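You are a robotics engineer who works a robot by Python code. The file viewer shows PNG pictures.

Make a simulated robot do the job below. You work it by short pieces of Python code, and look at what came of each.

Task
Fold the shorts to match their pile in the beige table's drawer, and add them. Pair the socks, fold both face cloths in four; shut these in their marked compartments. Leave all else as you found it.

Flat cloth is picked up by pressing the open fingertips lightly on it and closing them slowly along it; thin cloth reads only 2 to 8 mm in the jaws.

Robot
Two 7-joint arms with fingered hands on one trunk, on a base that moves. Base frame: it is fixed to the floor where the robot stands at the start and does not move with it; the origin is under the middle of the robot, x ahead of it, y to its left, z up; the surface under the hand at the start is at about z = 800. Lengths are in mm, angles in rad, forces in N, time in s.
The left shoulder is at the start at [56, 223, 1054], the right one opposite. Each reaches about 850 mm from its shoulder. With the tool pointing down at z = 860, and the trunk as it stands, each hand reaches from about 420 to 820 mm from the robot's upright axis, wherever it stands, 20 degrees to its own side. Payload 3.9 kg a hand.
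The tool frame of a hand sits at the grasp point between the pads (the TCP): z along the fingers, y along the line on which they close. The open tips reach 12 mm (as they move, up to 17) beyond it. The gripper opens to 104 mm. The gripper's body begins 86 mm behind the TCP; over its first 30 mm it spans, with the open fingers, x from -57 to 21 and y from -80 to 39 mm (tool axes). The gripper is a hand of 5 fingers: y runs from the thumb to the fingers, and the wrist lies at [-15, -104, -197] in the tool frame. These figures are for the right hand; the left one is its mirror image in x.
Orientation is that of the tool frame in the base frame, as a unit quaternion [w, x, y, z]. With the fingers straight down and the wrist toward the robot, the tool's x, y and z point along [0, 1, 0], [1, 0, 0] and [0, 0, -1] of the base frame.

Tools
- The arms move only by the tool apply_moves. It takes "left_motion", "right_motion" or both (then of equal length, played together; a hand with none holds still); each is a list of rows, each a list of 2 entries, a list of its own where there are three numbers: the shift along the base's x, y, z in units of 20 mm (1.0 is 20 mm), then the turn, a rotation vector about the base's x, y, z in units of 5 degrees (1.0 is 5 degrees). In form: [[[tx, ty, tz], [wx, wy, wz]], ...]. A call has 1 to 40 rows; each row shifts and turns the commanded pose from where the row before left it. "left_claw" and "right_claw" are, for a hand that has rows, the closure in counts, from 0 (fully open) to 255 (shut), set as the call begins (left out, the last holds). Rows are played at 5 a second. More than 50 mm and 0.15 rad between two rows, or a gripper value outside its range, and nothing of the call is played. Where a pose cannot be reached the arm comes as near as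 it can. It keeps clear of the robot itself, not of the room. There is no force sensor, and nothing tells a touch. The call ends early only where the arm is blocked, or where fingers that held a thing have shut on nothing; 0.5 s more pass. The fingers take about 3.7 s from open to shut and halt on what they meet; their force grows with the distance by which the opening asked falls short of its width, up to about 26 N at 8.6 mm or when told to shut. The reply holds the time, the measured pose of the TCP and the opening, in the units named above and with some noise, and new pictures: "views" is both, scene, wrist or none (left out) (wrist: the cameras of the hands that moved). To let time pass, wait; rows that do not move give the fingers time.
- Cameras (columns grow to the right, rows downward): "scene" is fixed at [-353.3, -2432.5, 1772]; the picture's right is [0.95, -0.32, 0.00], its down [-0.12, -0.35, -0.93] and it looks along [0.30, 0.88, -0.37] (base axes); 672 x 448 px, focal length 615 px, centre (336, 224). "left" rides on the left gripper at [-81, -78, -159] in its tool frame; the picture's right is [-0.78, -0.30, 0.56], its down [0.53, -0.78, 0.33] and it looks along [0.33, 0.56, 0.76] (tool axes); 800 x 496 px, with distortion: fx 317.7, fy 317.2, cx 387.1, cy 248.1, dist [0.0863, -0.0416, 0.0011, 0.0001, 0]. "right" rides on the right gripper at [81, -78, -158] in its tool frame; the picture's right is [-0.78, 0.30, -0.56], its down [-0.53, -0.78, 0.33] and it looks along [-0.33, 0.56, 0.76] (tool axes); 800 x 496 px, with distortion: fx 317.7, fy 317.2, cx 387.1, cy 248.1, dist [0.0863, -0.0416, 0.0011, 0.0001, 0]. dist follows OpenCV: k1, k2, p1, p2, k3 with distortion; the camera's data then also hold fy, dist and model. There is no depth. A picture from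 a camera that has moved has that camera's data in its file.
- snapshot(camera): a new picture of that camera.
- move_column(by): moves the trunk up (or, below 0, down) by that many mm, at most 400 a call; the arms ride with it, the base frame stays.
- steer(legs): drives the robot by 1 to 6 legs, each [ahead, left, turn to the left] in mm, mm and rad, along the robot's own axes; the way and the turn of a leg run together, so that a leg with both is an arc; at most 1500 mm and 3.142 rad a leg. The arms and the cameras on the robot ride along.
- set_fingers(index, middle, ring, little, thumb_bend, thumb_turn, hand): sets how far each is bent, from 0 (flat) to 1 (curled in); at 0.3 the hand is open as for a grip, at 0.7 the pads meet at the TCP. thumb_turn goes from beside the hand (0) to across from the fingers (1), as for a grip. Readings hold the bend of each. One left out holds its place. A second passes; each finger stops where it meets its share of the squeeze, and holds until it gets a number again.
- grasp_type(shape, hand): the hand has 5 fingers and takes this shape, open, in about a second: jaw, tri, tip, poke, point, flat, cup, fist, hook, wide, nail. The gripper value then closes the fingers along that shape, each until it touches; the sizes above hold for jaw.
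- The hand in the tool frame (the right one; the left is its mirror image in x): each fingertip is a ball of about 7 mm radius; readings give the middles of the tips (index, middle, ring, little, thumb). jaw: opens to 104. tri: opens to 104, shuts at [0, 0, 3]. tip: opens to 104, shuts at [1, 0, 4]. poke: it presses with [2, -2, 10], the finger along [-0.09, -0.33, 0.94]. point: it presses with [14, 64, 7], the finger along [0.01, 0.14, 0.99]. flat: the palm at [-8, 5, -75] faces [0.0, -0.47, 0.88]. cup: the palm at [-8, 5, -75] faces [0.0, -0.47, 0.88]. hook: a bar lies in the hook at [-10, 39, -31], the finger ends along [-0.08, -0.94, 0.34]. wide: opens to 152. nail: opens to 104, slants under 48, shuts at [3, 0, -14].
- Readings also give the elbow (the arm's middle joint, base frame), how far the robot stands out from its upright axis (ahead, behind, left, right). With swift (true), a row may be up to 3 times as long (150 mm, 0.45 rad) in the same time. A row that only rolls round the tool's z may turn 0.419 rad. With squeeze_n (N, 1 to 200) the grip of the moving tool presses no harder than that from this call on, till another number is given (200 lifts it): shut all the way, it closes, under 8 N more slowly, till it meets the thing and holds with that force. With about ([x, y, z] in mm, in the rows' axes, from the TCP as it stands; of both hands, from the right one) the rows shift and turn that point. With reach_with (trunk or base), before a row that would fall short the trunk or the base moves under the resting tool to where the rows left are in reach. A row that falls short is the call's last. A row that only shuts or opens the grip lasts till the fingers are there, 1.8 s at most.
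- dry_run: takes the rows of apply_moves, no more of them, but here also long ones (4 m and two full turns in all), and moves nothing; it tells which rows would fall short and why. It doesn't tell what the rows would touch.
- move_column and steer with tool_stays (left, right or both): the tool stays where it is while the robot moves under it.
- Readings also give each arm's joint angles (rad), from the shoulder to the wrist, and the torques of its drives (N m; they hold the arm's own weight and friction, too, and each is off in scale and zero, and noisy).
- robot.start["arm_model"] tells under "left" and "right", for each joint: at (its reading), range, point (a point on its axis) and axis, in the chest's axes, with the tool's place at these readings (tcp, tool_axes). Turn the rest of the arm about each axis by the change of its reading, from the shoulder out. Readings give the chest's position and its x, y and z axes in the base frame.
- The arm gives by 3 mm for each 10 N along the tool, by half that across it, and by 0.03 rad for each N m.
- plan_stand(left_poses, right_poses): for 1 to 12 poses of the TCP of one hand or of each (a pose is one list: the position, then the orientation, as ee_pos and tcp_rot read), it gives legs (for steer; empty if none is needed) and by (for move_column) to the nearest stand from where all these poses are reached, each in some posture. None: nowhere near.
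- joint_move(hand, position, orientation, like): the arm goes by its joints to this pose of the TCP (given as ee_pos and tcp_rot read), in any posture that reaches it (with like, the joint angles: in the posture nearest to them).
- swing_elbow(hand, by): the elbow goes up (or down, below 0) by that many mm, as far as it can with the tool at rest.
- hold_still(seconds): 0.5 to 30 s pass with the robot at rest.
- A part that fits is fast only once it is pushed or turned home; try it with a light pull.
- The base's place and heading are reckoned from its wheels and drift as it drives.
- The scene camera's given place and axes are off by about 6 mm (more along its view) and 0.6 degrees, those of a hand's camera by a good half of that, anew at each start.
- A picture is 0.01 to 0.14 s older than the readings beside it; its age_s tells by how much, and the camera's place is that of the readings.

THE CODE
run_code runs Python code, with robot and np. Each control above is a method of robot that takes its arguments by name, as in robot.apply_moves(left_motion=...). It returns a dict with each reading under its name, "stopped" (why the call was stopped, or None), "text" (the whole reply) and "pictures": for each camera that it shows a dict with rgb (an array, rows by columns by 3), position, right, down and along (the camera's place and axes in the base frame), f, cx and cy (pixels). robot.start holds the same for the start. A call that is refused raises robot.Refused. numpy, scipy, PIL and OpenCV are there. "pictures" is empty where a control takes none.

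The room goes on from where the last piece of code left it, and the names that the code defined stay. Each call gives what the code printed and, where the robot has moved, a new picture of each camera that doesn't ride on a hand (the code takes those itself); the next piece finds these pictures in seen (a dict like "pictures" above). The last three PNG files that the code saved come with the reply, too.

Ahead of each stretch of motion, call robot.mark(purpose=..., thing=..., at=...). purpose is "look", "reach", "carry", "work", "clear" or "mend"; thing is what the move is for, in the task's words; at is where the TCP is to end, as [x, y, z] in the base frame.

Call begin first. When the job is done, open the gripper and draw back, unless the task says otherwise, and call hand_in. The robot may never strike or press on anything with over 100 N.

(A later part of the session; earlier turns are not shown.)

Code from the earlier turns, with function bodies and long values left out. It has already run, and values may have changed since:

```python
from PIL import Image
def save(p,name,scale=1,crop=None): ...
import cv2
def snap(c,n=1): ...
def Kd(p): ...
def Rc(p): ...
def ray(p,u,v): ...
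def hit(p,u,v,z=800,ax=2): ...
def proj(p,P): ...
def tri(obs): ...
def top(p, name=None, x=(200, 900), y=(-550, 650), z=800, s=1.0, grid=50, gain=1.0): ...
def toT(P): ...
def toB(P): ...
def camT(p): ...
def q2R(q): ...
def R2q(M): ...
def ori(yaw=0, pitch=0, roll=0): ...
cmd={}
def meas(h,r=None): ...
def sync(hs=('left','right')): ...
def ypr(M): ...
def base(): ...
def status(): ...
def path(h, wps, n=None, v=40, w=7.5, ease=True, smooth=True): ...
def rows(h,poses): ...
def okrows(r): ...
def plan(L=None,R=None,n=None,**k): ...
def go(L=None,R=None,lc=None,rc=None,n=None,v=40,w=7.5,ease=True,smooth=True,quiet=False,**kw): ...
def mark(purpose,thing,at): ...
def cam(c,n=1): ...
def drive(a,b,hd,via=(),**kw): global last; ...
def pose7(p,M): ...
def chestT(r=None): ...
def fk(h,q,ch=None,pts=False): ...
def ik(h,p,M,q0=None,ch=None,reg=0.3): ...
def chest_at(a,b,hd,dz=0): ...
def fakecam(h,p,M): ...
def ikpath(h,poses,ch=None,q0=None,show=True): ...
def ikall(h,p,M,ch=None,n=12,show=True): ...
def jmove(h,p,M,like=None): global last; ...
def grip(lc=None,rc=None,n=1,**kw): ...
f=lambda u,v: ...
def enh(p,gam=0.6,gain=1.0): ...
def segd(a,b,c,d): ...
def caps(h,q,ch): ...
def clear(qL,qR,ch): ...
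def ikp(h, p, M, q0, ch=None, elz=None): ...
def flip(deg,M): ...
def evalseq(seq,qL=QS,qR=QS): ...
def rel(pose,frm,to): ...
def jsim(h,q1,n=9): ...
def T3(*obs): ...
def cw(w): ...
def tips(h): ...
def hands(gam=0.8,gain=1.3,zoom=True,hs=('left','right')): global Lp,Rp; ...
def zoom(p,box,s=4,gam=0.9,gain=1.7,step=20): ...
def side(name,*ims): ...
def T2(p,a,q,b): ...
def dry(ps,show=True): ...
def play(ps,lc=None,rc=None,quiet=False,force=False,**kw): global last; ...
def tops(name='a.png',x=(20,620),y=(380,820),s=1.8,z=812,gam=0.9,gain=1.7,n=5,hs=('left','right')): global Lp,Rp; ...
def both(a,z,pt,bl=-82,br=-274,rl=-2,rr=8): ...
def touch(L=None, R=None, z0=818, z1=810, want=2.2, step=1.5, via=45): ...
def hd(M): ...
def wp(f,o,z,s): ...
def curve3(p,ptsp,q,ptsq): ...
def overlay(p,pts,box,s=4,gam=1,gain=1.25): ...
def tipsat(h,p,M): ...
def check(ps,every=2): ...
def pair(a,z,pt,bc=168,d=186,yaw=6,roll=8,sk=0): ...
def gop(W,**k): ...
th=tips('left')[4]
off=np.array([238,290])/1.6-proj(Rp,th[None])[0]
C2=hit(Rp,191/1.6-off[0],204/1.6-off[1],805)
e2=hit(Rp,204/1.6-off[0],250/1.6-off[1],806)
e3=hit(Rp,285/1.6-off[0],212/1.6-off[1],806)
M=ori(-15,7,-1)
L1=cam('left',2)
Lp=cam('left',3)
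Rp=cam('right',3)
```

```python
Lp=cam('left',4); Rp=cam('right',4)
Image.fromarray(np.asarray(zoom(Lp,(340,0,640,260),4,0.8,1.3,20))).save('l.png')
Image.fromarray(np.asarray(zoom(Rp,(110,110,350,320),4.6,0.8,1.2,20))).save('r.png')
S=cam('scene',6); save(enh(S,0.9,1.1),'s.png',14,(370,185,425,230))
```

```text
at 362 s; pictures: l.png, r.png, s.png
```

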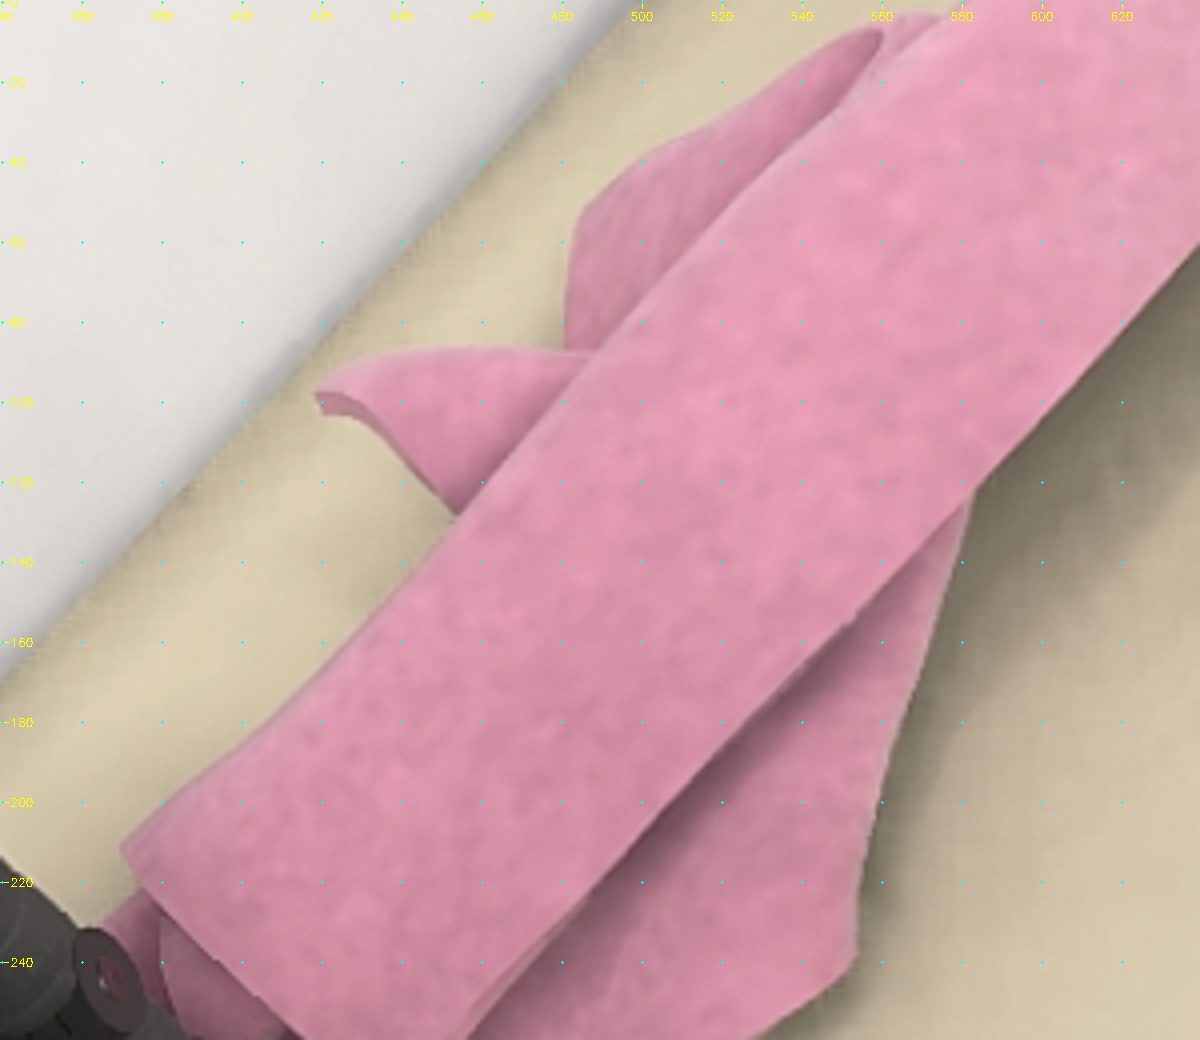

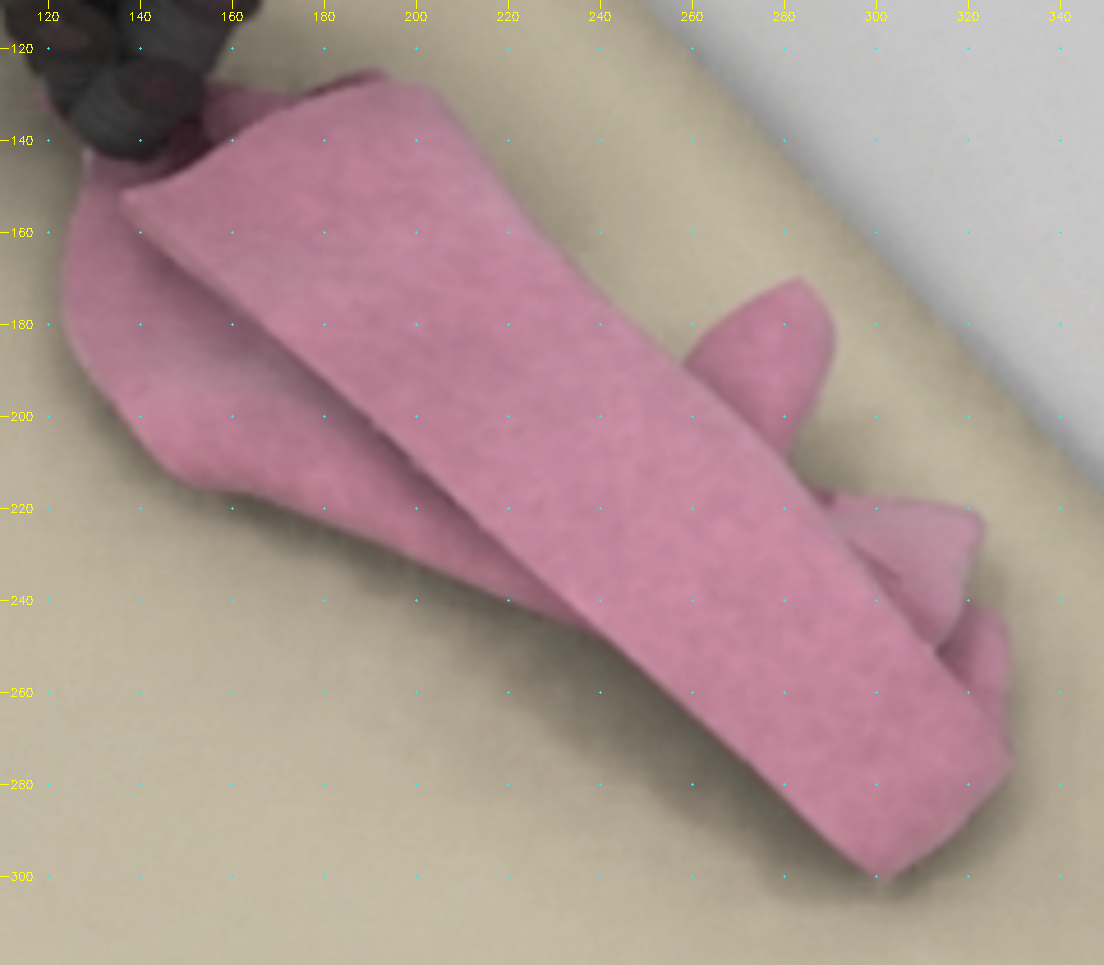

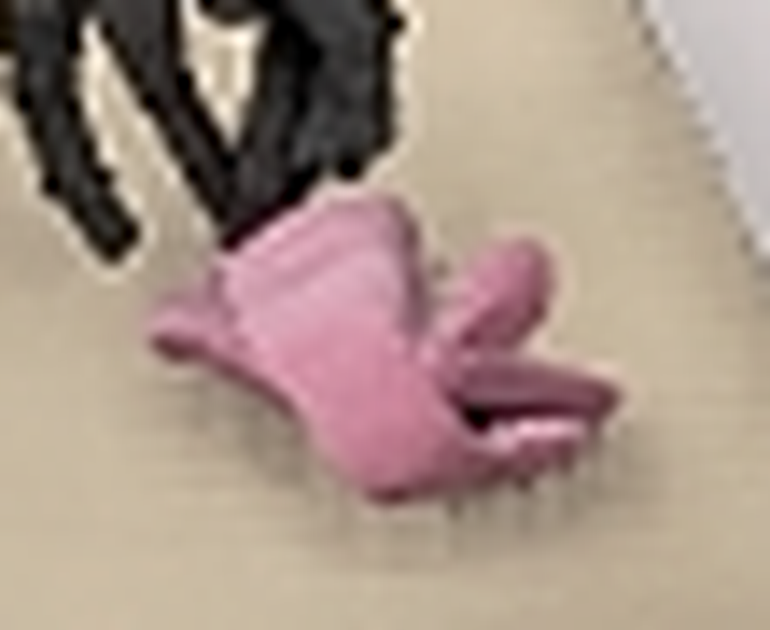

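```python
ix=tips('left')[0]
print('index ref',ix.round(1),T2(Lp,(399,290),Rp,(137,135)))
print('C4 tip',T2(Lp,(419,99),Rp,(283,170.5)))
print('C1',T2(Lp,(437,277),Rp,(136.5,152.5)))
print('edge A',curve3(Lp,[(428,100),(436,107),(446,119),(453,127)],Rp,[(283,170.5),(276,173),(268,179),(262,185),(258,190),(250,200)]).round())
print('edge/sil B',curve3(Lp,[(430,92),(445,87),(460,86),(480,87)],Rp,[(283,170.5),(288,174),(291,182),(289,191),(284,200),(281,209),(275,220)]).round())
print('fin2',T2(Lp,(485,53),Rp,(323,221)))
print('scene',hit(S,370+535/14,185+240/14,400,1).round())
print(np.array(Lp['position']).round(),np.array(Rp['position']).round())
```

```text
index ref [448.5 492.5 809.5] (array([443.8, 489.9, 818.5]), np.float64(2.7))
C4 tip (array([524.5, 398.5, 848.1]), np.float64(2.0))
C1 (array([429.7, 467.7, 821. ]), np.float64(3.6))
edge A [[518. 397. 849.]
 [510. 397. 846.]
 [504. 397. 838.]
 [501. 397. 832.]]
edge/sil B [[524. 391. 848.]
 [521. 382. 844.]
 [515. 376. 840.]
 [504. 370. 836.]]
fin2 (array([546. , 336.8, 821.8]), np.float64(1.4))
scene [522. 400. 845.]
[330. 452. 963.] [ 257.  245. 1061.]
at 362 s; pictures: none, as the robot has not moved
```

```python
mark('mend','pink face cloth',[462,498,828])
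go(L=[([452,499.5,826],ori(-15,4,-1)),([462,498,828],ori(-15,2,-1))],lc=cw(38),n=7)
Lp=cam('left',3); Rp=cam('right',3)
Image.fromarray(np.asarray(zoom(Lp,(320,180,600,420),3.8,0.8,1.3,20))).save('l.png')
im=top(enh(Lp,0.8,1.3),None,x=(400,540),y=(420,560),z=805,s=5,grid=20); im2=top(enh(Rp,0.8,1.3),None,x=(400,540),y=(420,560),z=805,s=5,grid=20)
for t in tips('left'):
    for i in (im,im2): cv2.circle(i,(int((560-t[1])*5),int((540-t[0])*5)),35,(255,255,255),1)
side('a.png',im,im2); print(tips('left').round(1))
```

```text
t 363.8 stopped None base [-198.1  242.3   16.7] trunk [-178.0, 214.0]
left [460.7 499.3 827.5] [-15.    2.2  -1.2] err [-1.3  1.3 -0.5] w 38.5 jaw elb [  70.  637. 1076.] q [ 1.82  0.32 -1.88  1.01  1.72 -0.69  0.16]
right [401.  229.  929.5] [24.8 17.9  3. ] err [ 1.  -1.  -0.5] w 47.8 jaw elb [ 184. -141. 1008.] q [ 1.48  0.92 -1.15  2.04  0.78 -1.22  1.  ]
[[483.9 486.8 824.8]
 [488.3 503.  824. ]
 [493.7 520.6 827.9]
 [498.6 532.4 840.2]
 [435.6 506.3 824.9]]
at 364 s; pictures: scene, l.png, a.png
```

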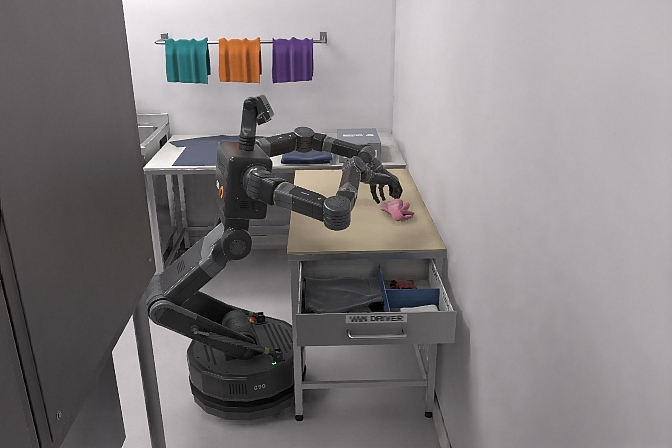

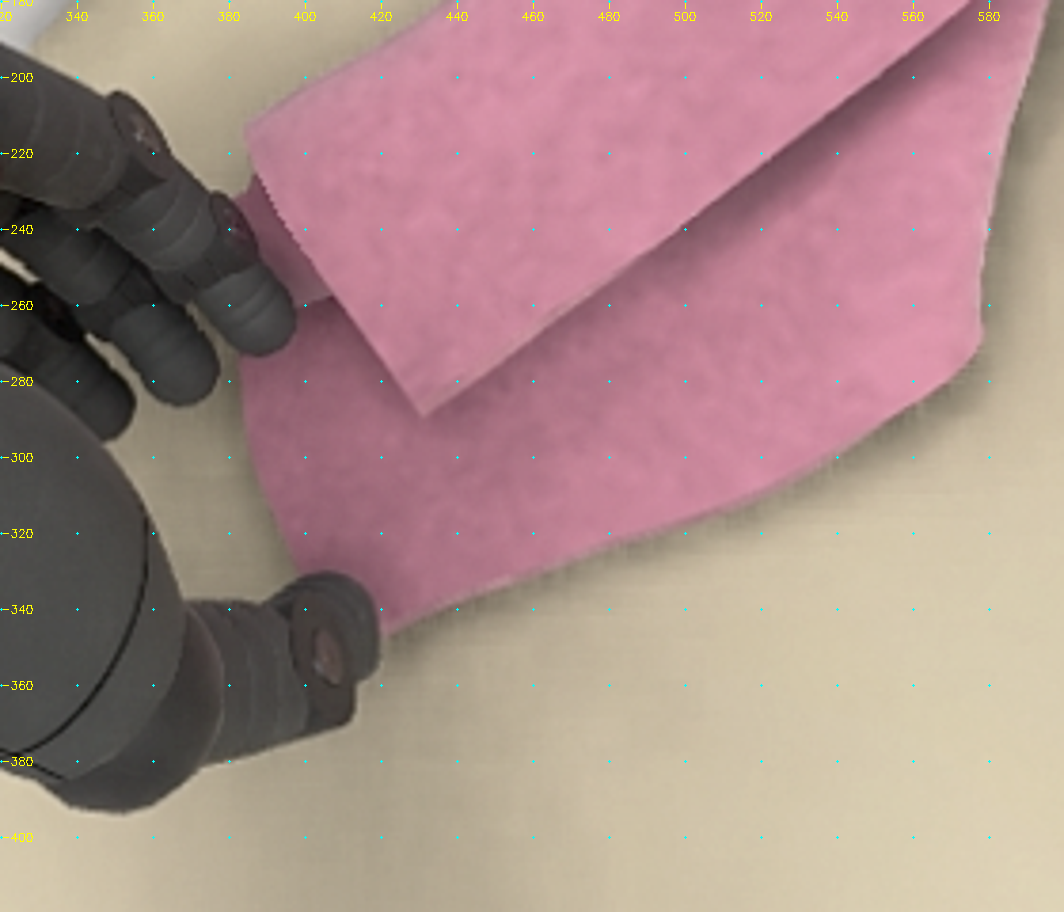

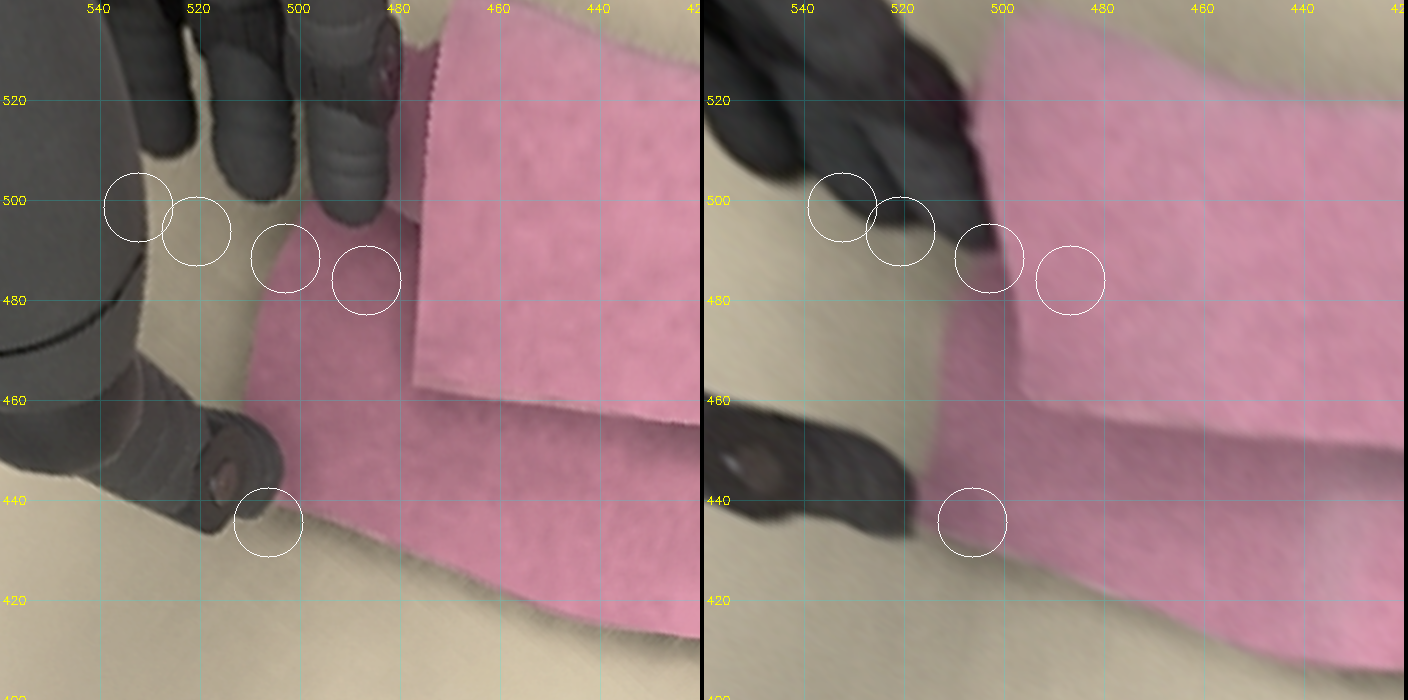

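```python
M=ori(-7,2,0)
mark('reach','pink face cloth',[469,495,812])
go(L=[([468.5,495,822],M),([469,494.5,816],M)],n=3,quiet=True)
touch(L=((469,494.5),M),z0=816,z1=809.5,via=0)
L1=cam('left',2); print(tips('left').round(1))
mark('work','pink face cloth',[469,495,812])
grip(lc=255,n=8)
Lp=cam('left',3); Rp=cam('right',3)
side('l.png',np.asarray(zoom(L1,(320,200,560,400),3.4,0.8,1.3,40)),np.asarray(zoom(Lp,(320,200,560,400),3.4,0.8,1.3,40)))
Image.fromarray(np.asarray(zoom(Rp,(100,80,350,310),4,0.8,1.2,20))).save('r.png'); print(tips('left').round(1))
```

```text
{'left': (811.5, np.float64(-0.1), np.float64(3.6))}
[[493.4 487.1 812.4]
 [495.6 503.8 811.9]
 [497.8 519.2 816.7]
 [501.7 534.  828.6]
 [442.3 500.7 811.4]]
t 370.3 stopped None base [-198.1  242.3   16.7] trunk [-178.0, 214.0]
left [468.5 495.7 814.7] [-7.2  2.2 -0.2] err [-0.5  1.2  3.2] w 0.0 jaw elb [  79.  622. 1079.] q [ 1.83  0.26 -1.96  1.    1.59 -0.67  0.43]
right [400.7 228.7 929.6] [24.8 17.9  3. ] err [ 0.7 -1.3 -0.4] w 47.8 jaw elb [ 185. -141. 1008.] q [ 1.48  0.92 -1.15  2.04  0.78 -1.22  1.  ]
[[472.8 489.  809. ]
 [474.2 505.4 811.6]
 [472.3 523.5 812.8]
 [474.9 538.2 826.6]
 [461.1 498.2 811. ]]
at 370 s; pictures: scene, l.png, r.png
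```

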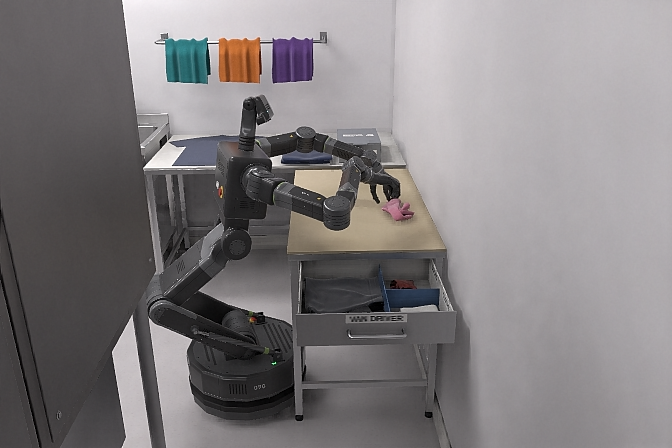

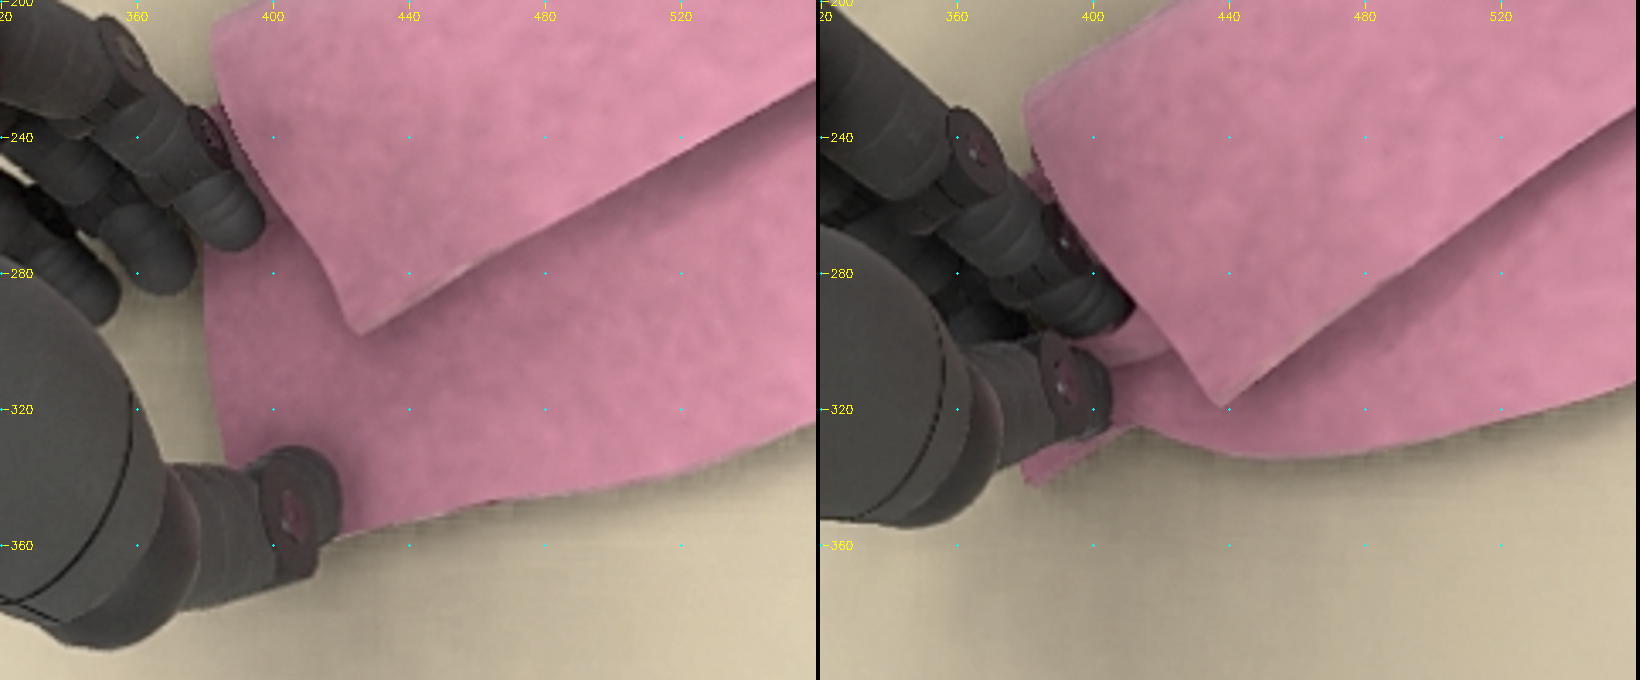

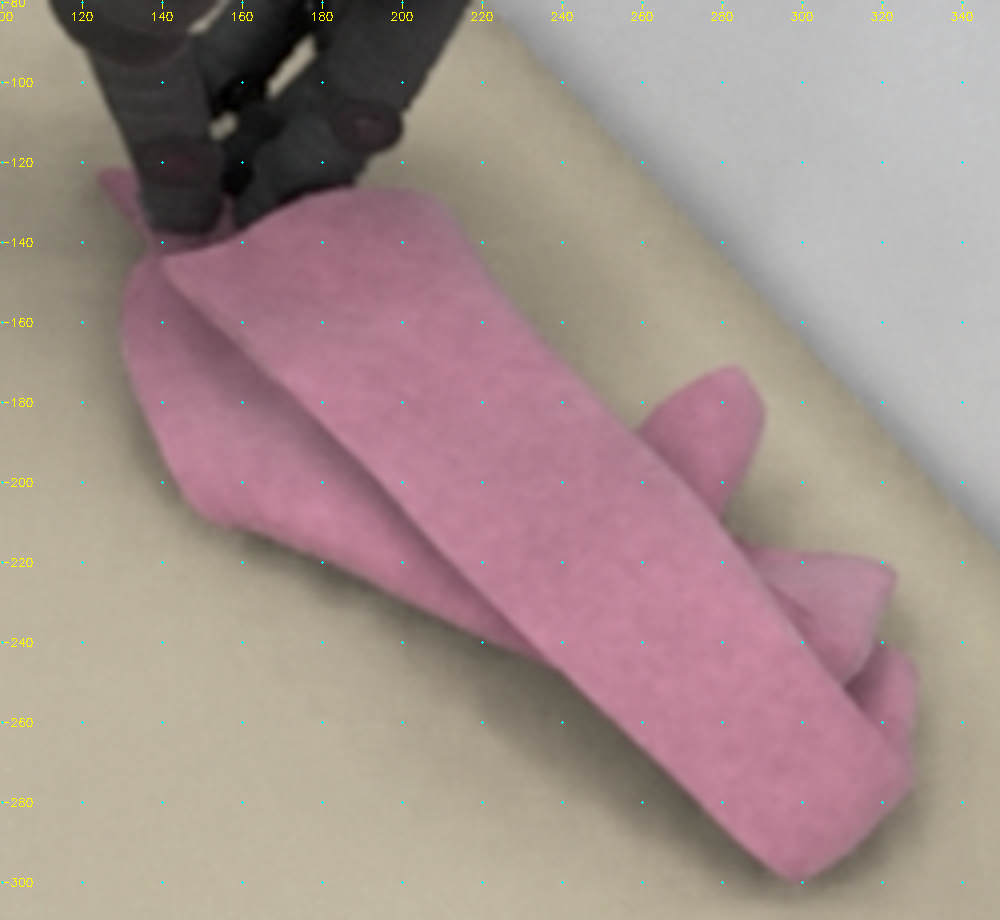

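```python
ps=plan(L=[([464,497,822],ori(-15,22,-15))],R=[([470,310,925],ori(15,4,8)),([521,388,882],ori(5,-10,10))],v=24); check(ps,1)
mark('reach','pink face cloth',[521,388,882])
play(ps,rc=cw(32))
Lp=cam('left',3); Rp=cam('right',3); PK9=Rp
save(enh(Lp,0.8,1.3),'l.png',1.6)
Image.fromarray(np.asarray(zoom(Rp,(200,200,500,470),3.8,0.8,1.2,20))).save('r.png'); print(tips('right').round(1))
```

```text
min clearance (93, 'fing', 'fing')
t 373.7 stopped None base [-198.1  242.3   16.7] trunk [-178.0, 214.0]
left [463.9 498.8 821.4] [-14.9  22.  -15.1] err [-0.1  1.8 -0.6] w 0.0 jaw elb [  32.  688. 1036.] q [ 1.69  0.51 -1.82  1.2   1.67 -0.26  0.26]
right [521.5 387.8 881.6] [ 5.2 -9.9  9.9] err [ 0.5 -0.2 -0.4] w 31.7 jaw elb [ 230.  129. 1043.] q [ 1.68  0.06 -1.16  0.62  1.02 -1.28  0.75]
[[541.9 397.3 874.9]
 [544.1 381.  873. ]
 [547.4 363.2 873.7]
 [552.2 347.2 881.6]
 [497.9 385.3 882.8]]
at 374 s; pictures: scene, l.png, r.png
```

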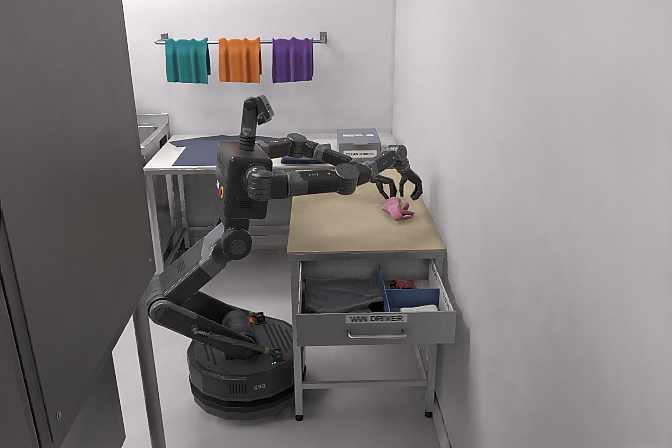

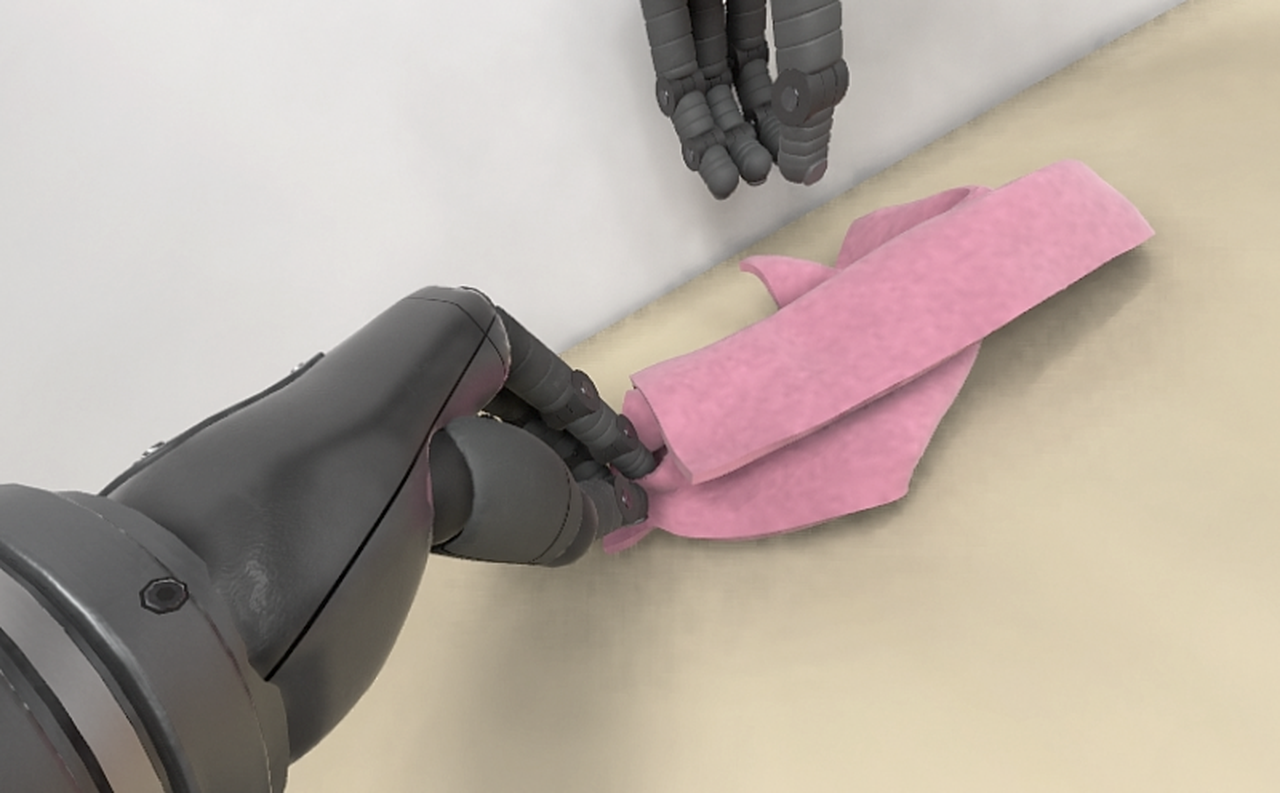

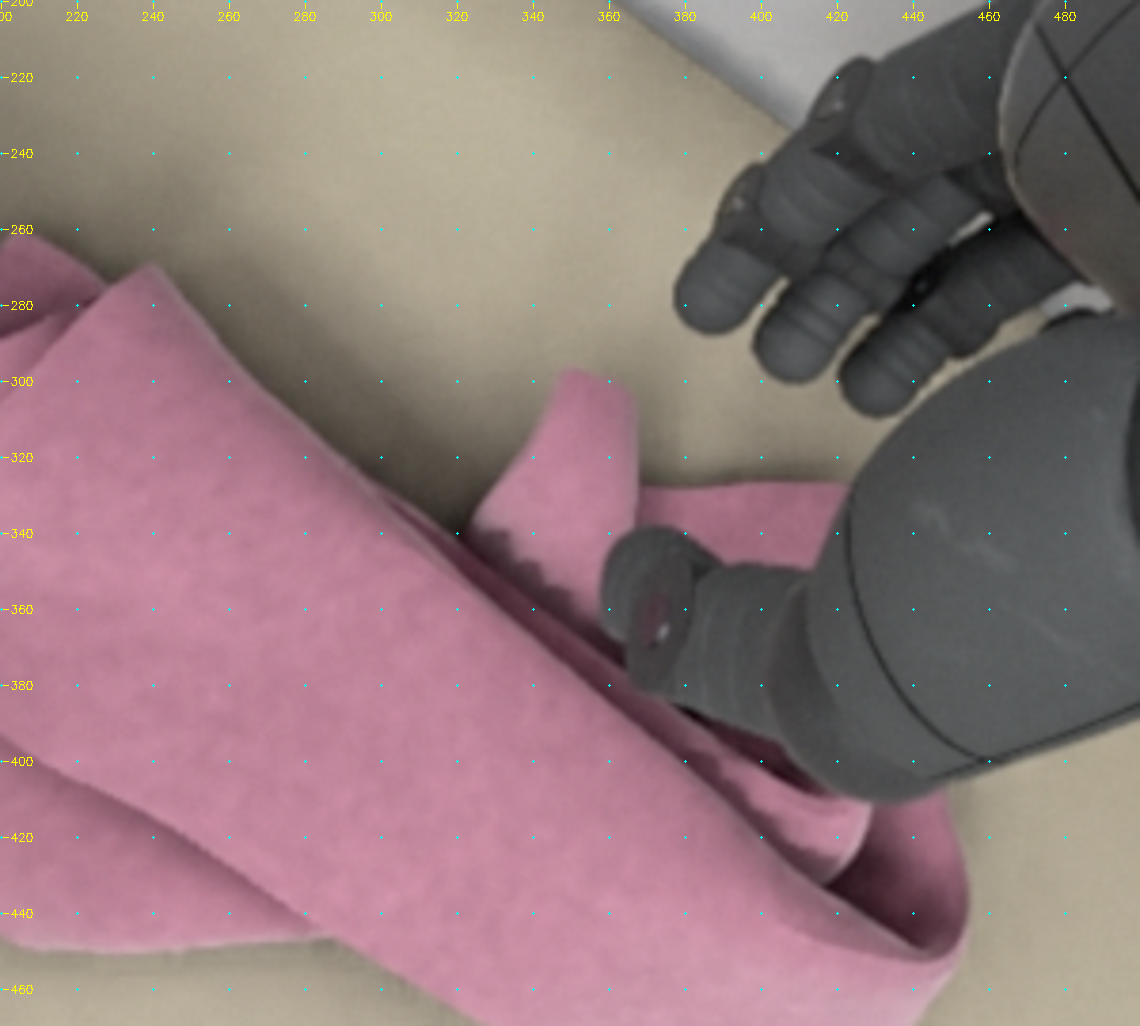

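```python
tr=tips('right'); s=1/1.6
ref=T2(Lp,(720*s,180*s),Rp,(388,277)); print('index',tr[0].round(1),ref); d=tr[0]-ref[0]
print('tip',T2(Lp,(741*s,264*s),Rp,(349,298))[0]+d, T2(Lp,(741*s,264*s),Rp,(349,298))[1])
print('edge A',(curve3(Lp,[(755*s,274*s),(766*s,287*s),(777*s,305*s)],Rp,[(349,298),(344,308),(338,319),(330,330),(324,339)])+d).round())
print('right sil',(curve3(Lp,[(760*s,256*s),(790*s,257*s),(820*s,263*s)],Rp,[(349,298),(360,299),(366,305),(368,320),(367,340),(365,360)])+d).round())
print('band back',(curve3(Lp,[(760*s,321*s),(800*s,293*s),(840*s,268*s)],Rp,[(240,270),(270,302),(300,332),(330,357),(360,382),(400,420)])+d).round())
top(enh(Rp,0.8,1.2),'a.png',x=(460,580),y=(310,450),z=836,s=6,grid=10)
```

```text
index [541.9 397.3 874.9] (array([540.5, 395.2, 879.4]), np.float64(2.5))
tip [525.09251012 406.45872829 843.16059929] 1.7
edge A [[522. 404. 837.]
 [518. 403. 831.]
 [516. 401. 821.]]
right sil [[529. 397. 840.]
 [523. 386. 835.]
 [514. 379. 830.]]
band back [[491. 421. 836.]
 [488. 404. 840.]
 [485. 388. 842.]]
at 374 s; pictures: a.png
```

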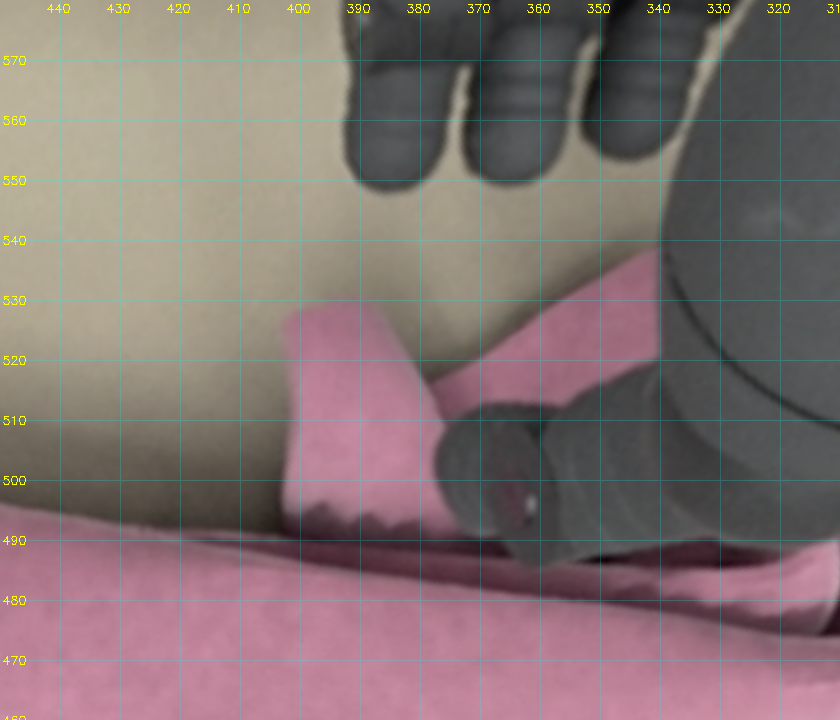

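```python
M=ori(3,-8,8)
mark('reach','pink face cloth',[522,393,832])
go(R=[([523,393,855],M),([522,393,831],M)],v=14,quiet=True)
R1=cam('right',2)
mark('work','pink face cloth',[522,393,832])
grip(rc=255,n=7)
Lp=cam('left',3); Rp=cam('right',3)
side('r.png',np.asarray(zoom(R1,(280,220,500,420),3.6,0.8,1.2,40)),np.asarray(zoom(Rp,(280,220,500,420),3.6,0.8,1.2,40)))
Image.fromarray(np.asarray(zoom(Lp,(360,80,640,360),3.5,0.8,1.3,40))).save('l.png'); print(tips('right').round(1))
```

```text
t 378.9 stopped None base [-198.1  242.3   16.7] trunk [-178.0, 214.0]
left [463.9 498.8 821.3] [-15.  22. -15.] err [-0.1  1.8 -0.7] w 0.0 jaw elb [  32.  688. 1036.] q [ 1.69  0.51 -1.82  1.2   1.67 -0.26  0.26]
right [522.6 393.5 830.5] [ 3.  -8.   8.1] err [ 0.6  0.5 -0.5] w 0.0 jaw elb [ 226.  135. 1017.] q [ 1.6   0.04 -1.2   0.63  0.93 -1.21  0.84]
[[525.8 401.1 826.3]
 [524.2 380.9 825.3]
 [524.2 367.3 825.8]
 [526.5 348.4 835.7]
 [516.8 394.  828.6]]
at 379 s; pictures: scene, r.png, l.png
```

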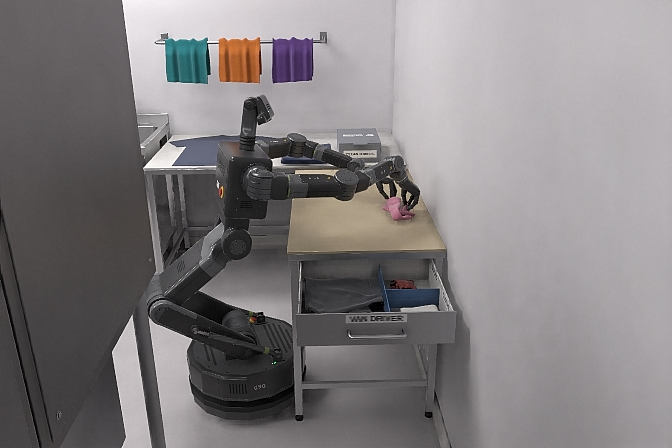

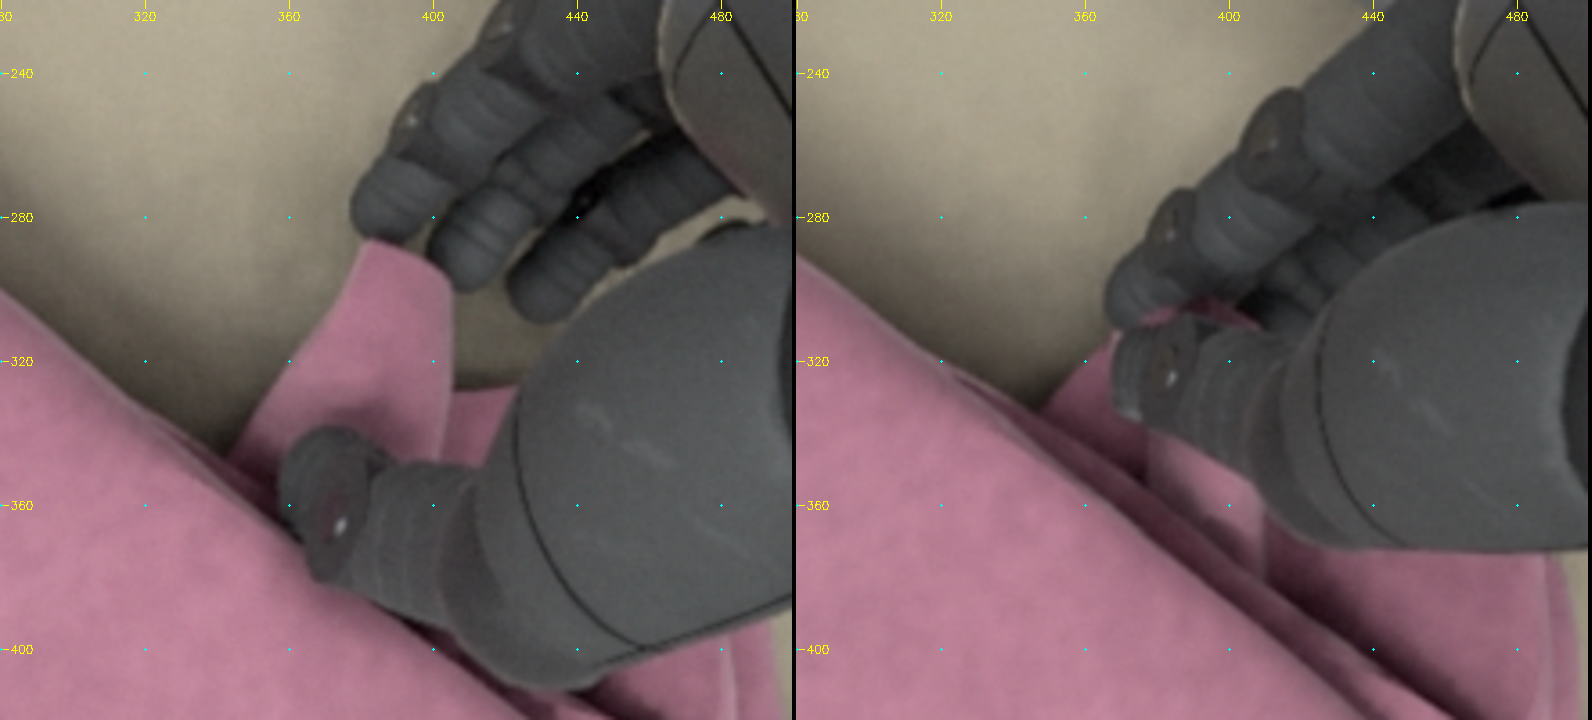

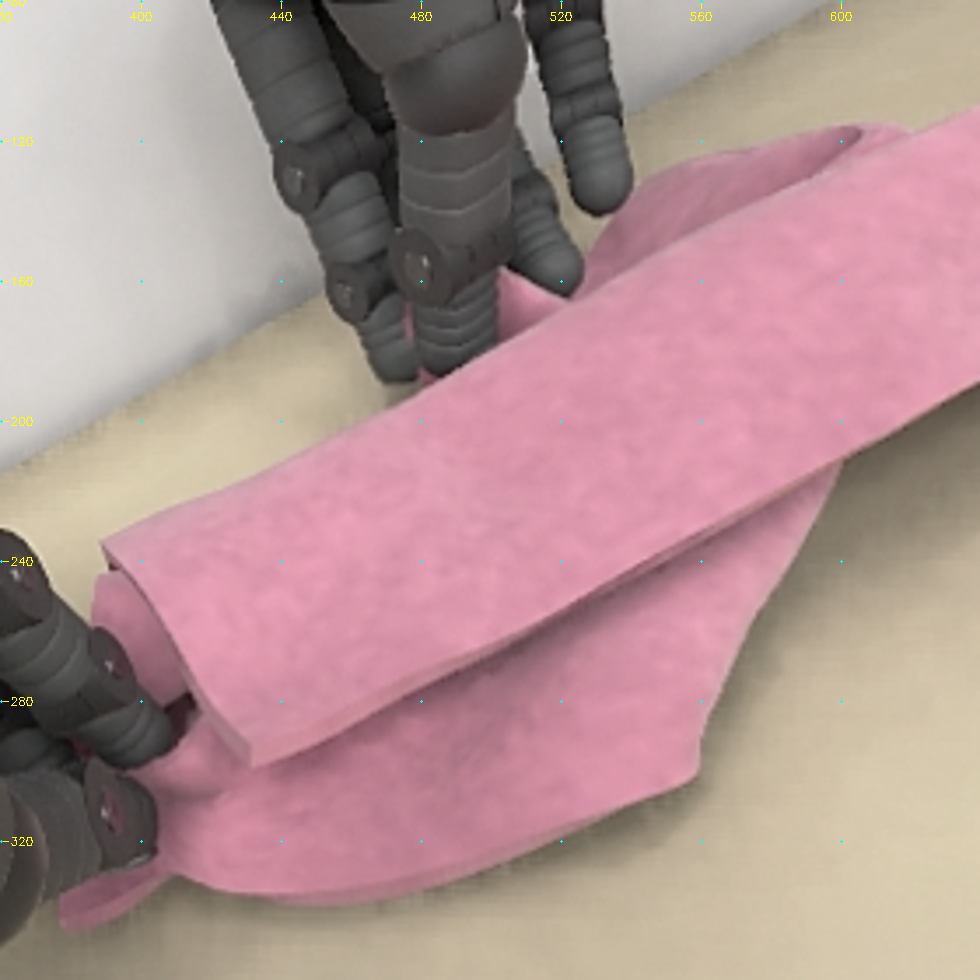

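```python
ps=plan(L=[([435,497,865],ori(-12,18,-15)),([395,480,945],ori(-10,15,-15))],R=[([522,370,845],ori(5,-4,9)),([500,310,855],ori(10,5,10))],v=16); check(ps,1)
mark('work','pink face cloth',[450,395,900])
play(ps)
hands(0.8,1.3,False)
S=cam('scene',4); save(enh(S,0.9,1.1),'s.png',8,(335,140,455,240)); print(tips('left').round(1),tips('right').round(1))
```

```text
min clearance (82, 'fing', 'fing')
t 381.5 stopped None base [-198.1  242.3   16.7] trunk [-178.0, 214.0]
left [394.5 478.9 943.8] [-10.2  15.  -15.2] err [-0.5 -1.1 -1.2] w 0.0 jaw elb [  -8.  713. 1137.] q [ 2.07  0.63 -1.92  1.57  1.5  -0.53  0.76]
right [498.5 311.8 856.4] [10.1  5.  10.5] err [-1.5  1.8  1.4] w 0.0 jaw elb [232. -15. 991.] q [ 1.5   0.5  -1.23  1.38  0.81 -1.19  1.05]
[[399.7 470.3 942.1]
 [401.1 487.3 939.2]
 [399.9 505.  934.8]
 [400.7 523.  944.1]
 [388.9 480.6 939.3]] [[501.8 319.8 853.5]
 [502.3 299.7 851. ]
 [503.5 286.2 850.7]
 [505.5 266.8 859.7]
 [493.3 311.9 853.3]]
at 382 s; pictures: scene, l.png, r.png, s.png
```

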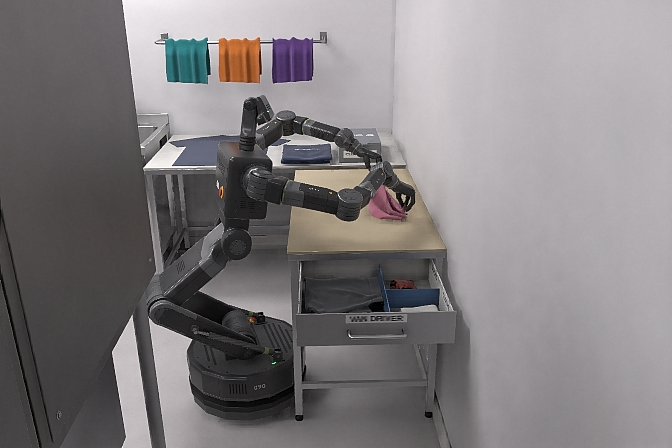

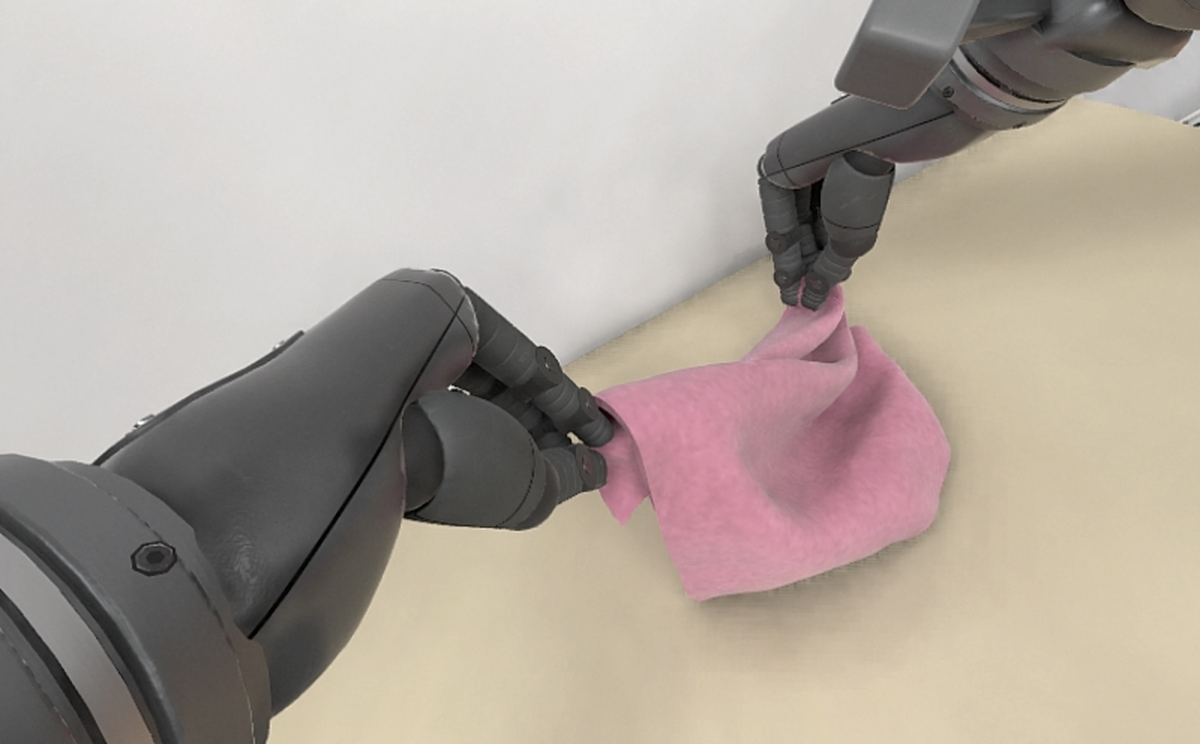

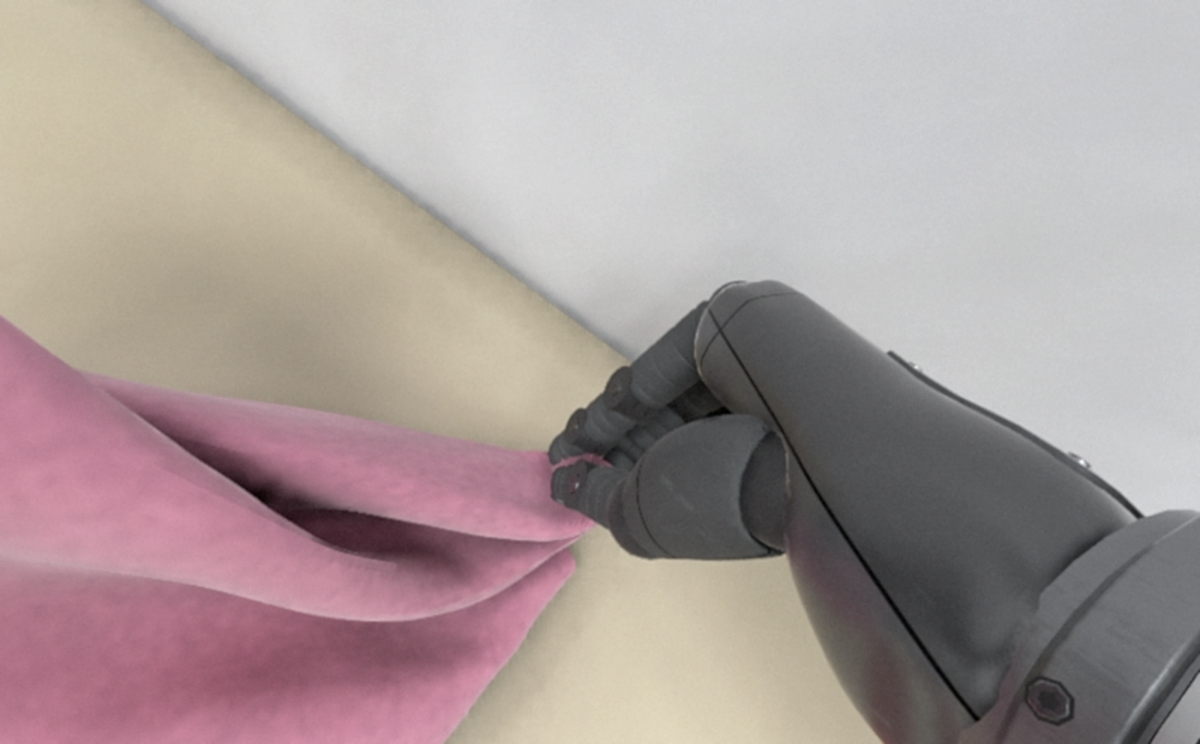

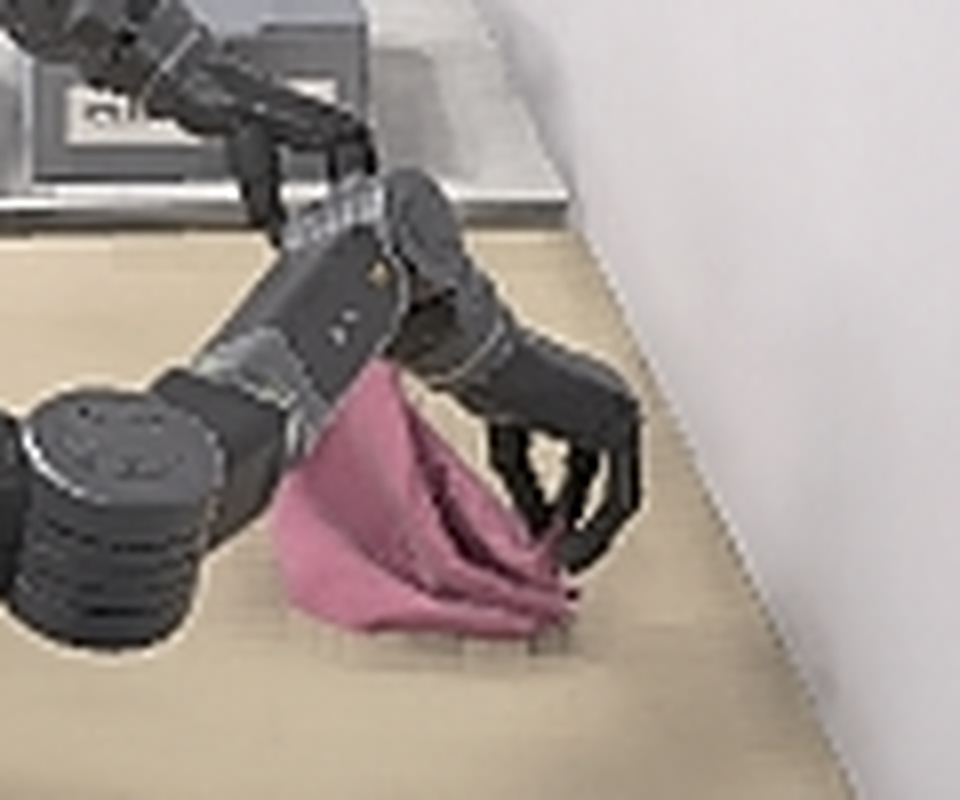

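```python
ps=plan(L=[([400,470,960],ori(-10,15,-18)),([390,465,1000],ori(-10,15,-25))],R=[([465,315,940],ori(10,10,10)),([405,305,1110],ori(12,22,10))],v=30); check(ps,1)
print([round(np.linalg.norm(a[0]-b[0])) for a,b in zip(ps['left'],ps['right'])])
mark('mend','pink face cloth',[405,305,1110])
play(ps)
hands(0.8,1.3,False)
S=cam('scene',4); save(enh(S,0.9,1.1),'s.png',6,(315,100,455,240))
```

```text
min clearance (69, 'cam', 'cam')
[208, 190, 176, 167, 162, 161, 164, 171, 181, 190, 195]
t 385.0 stopped None base [-198.1  242.3   16.7] trunk [-178.0, 214.0]
left [389.2 465.7 999.8] [-10.1  15.3 -24.9] err [-0.8  0.7 -0.2] w 0.0 jaw elb [ -15.  718. 1138.] q [ 2.07  0.66 -1.79  1.54  1.72 -0.59  0.66]
right [ 405.3  304.4 1109.9] [12.  22.1 10.2] err [ 0.3 -0.6 -0.1] w 0.0 jaw elb [ 231.  -35. 1101.] q [ 1.87  0.56 -1.1   1.79  0.85 -1.6   1.21]
at 387 s; pictures: scene, l.png, r.png, s.png
```

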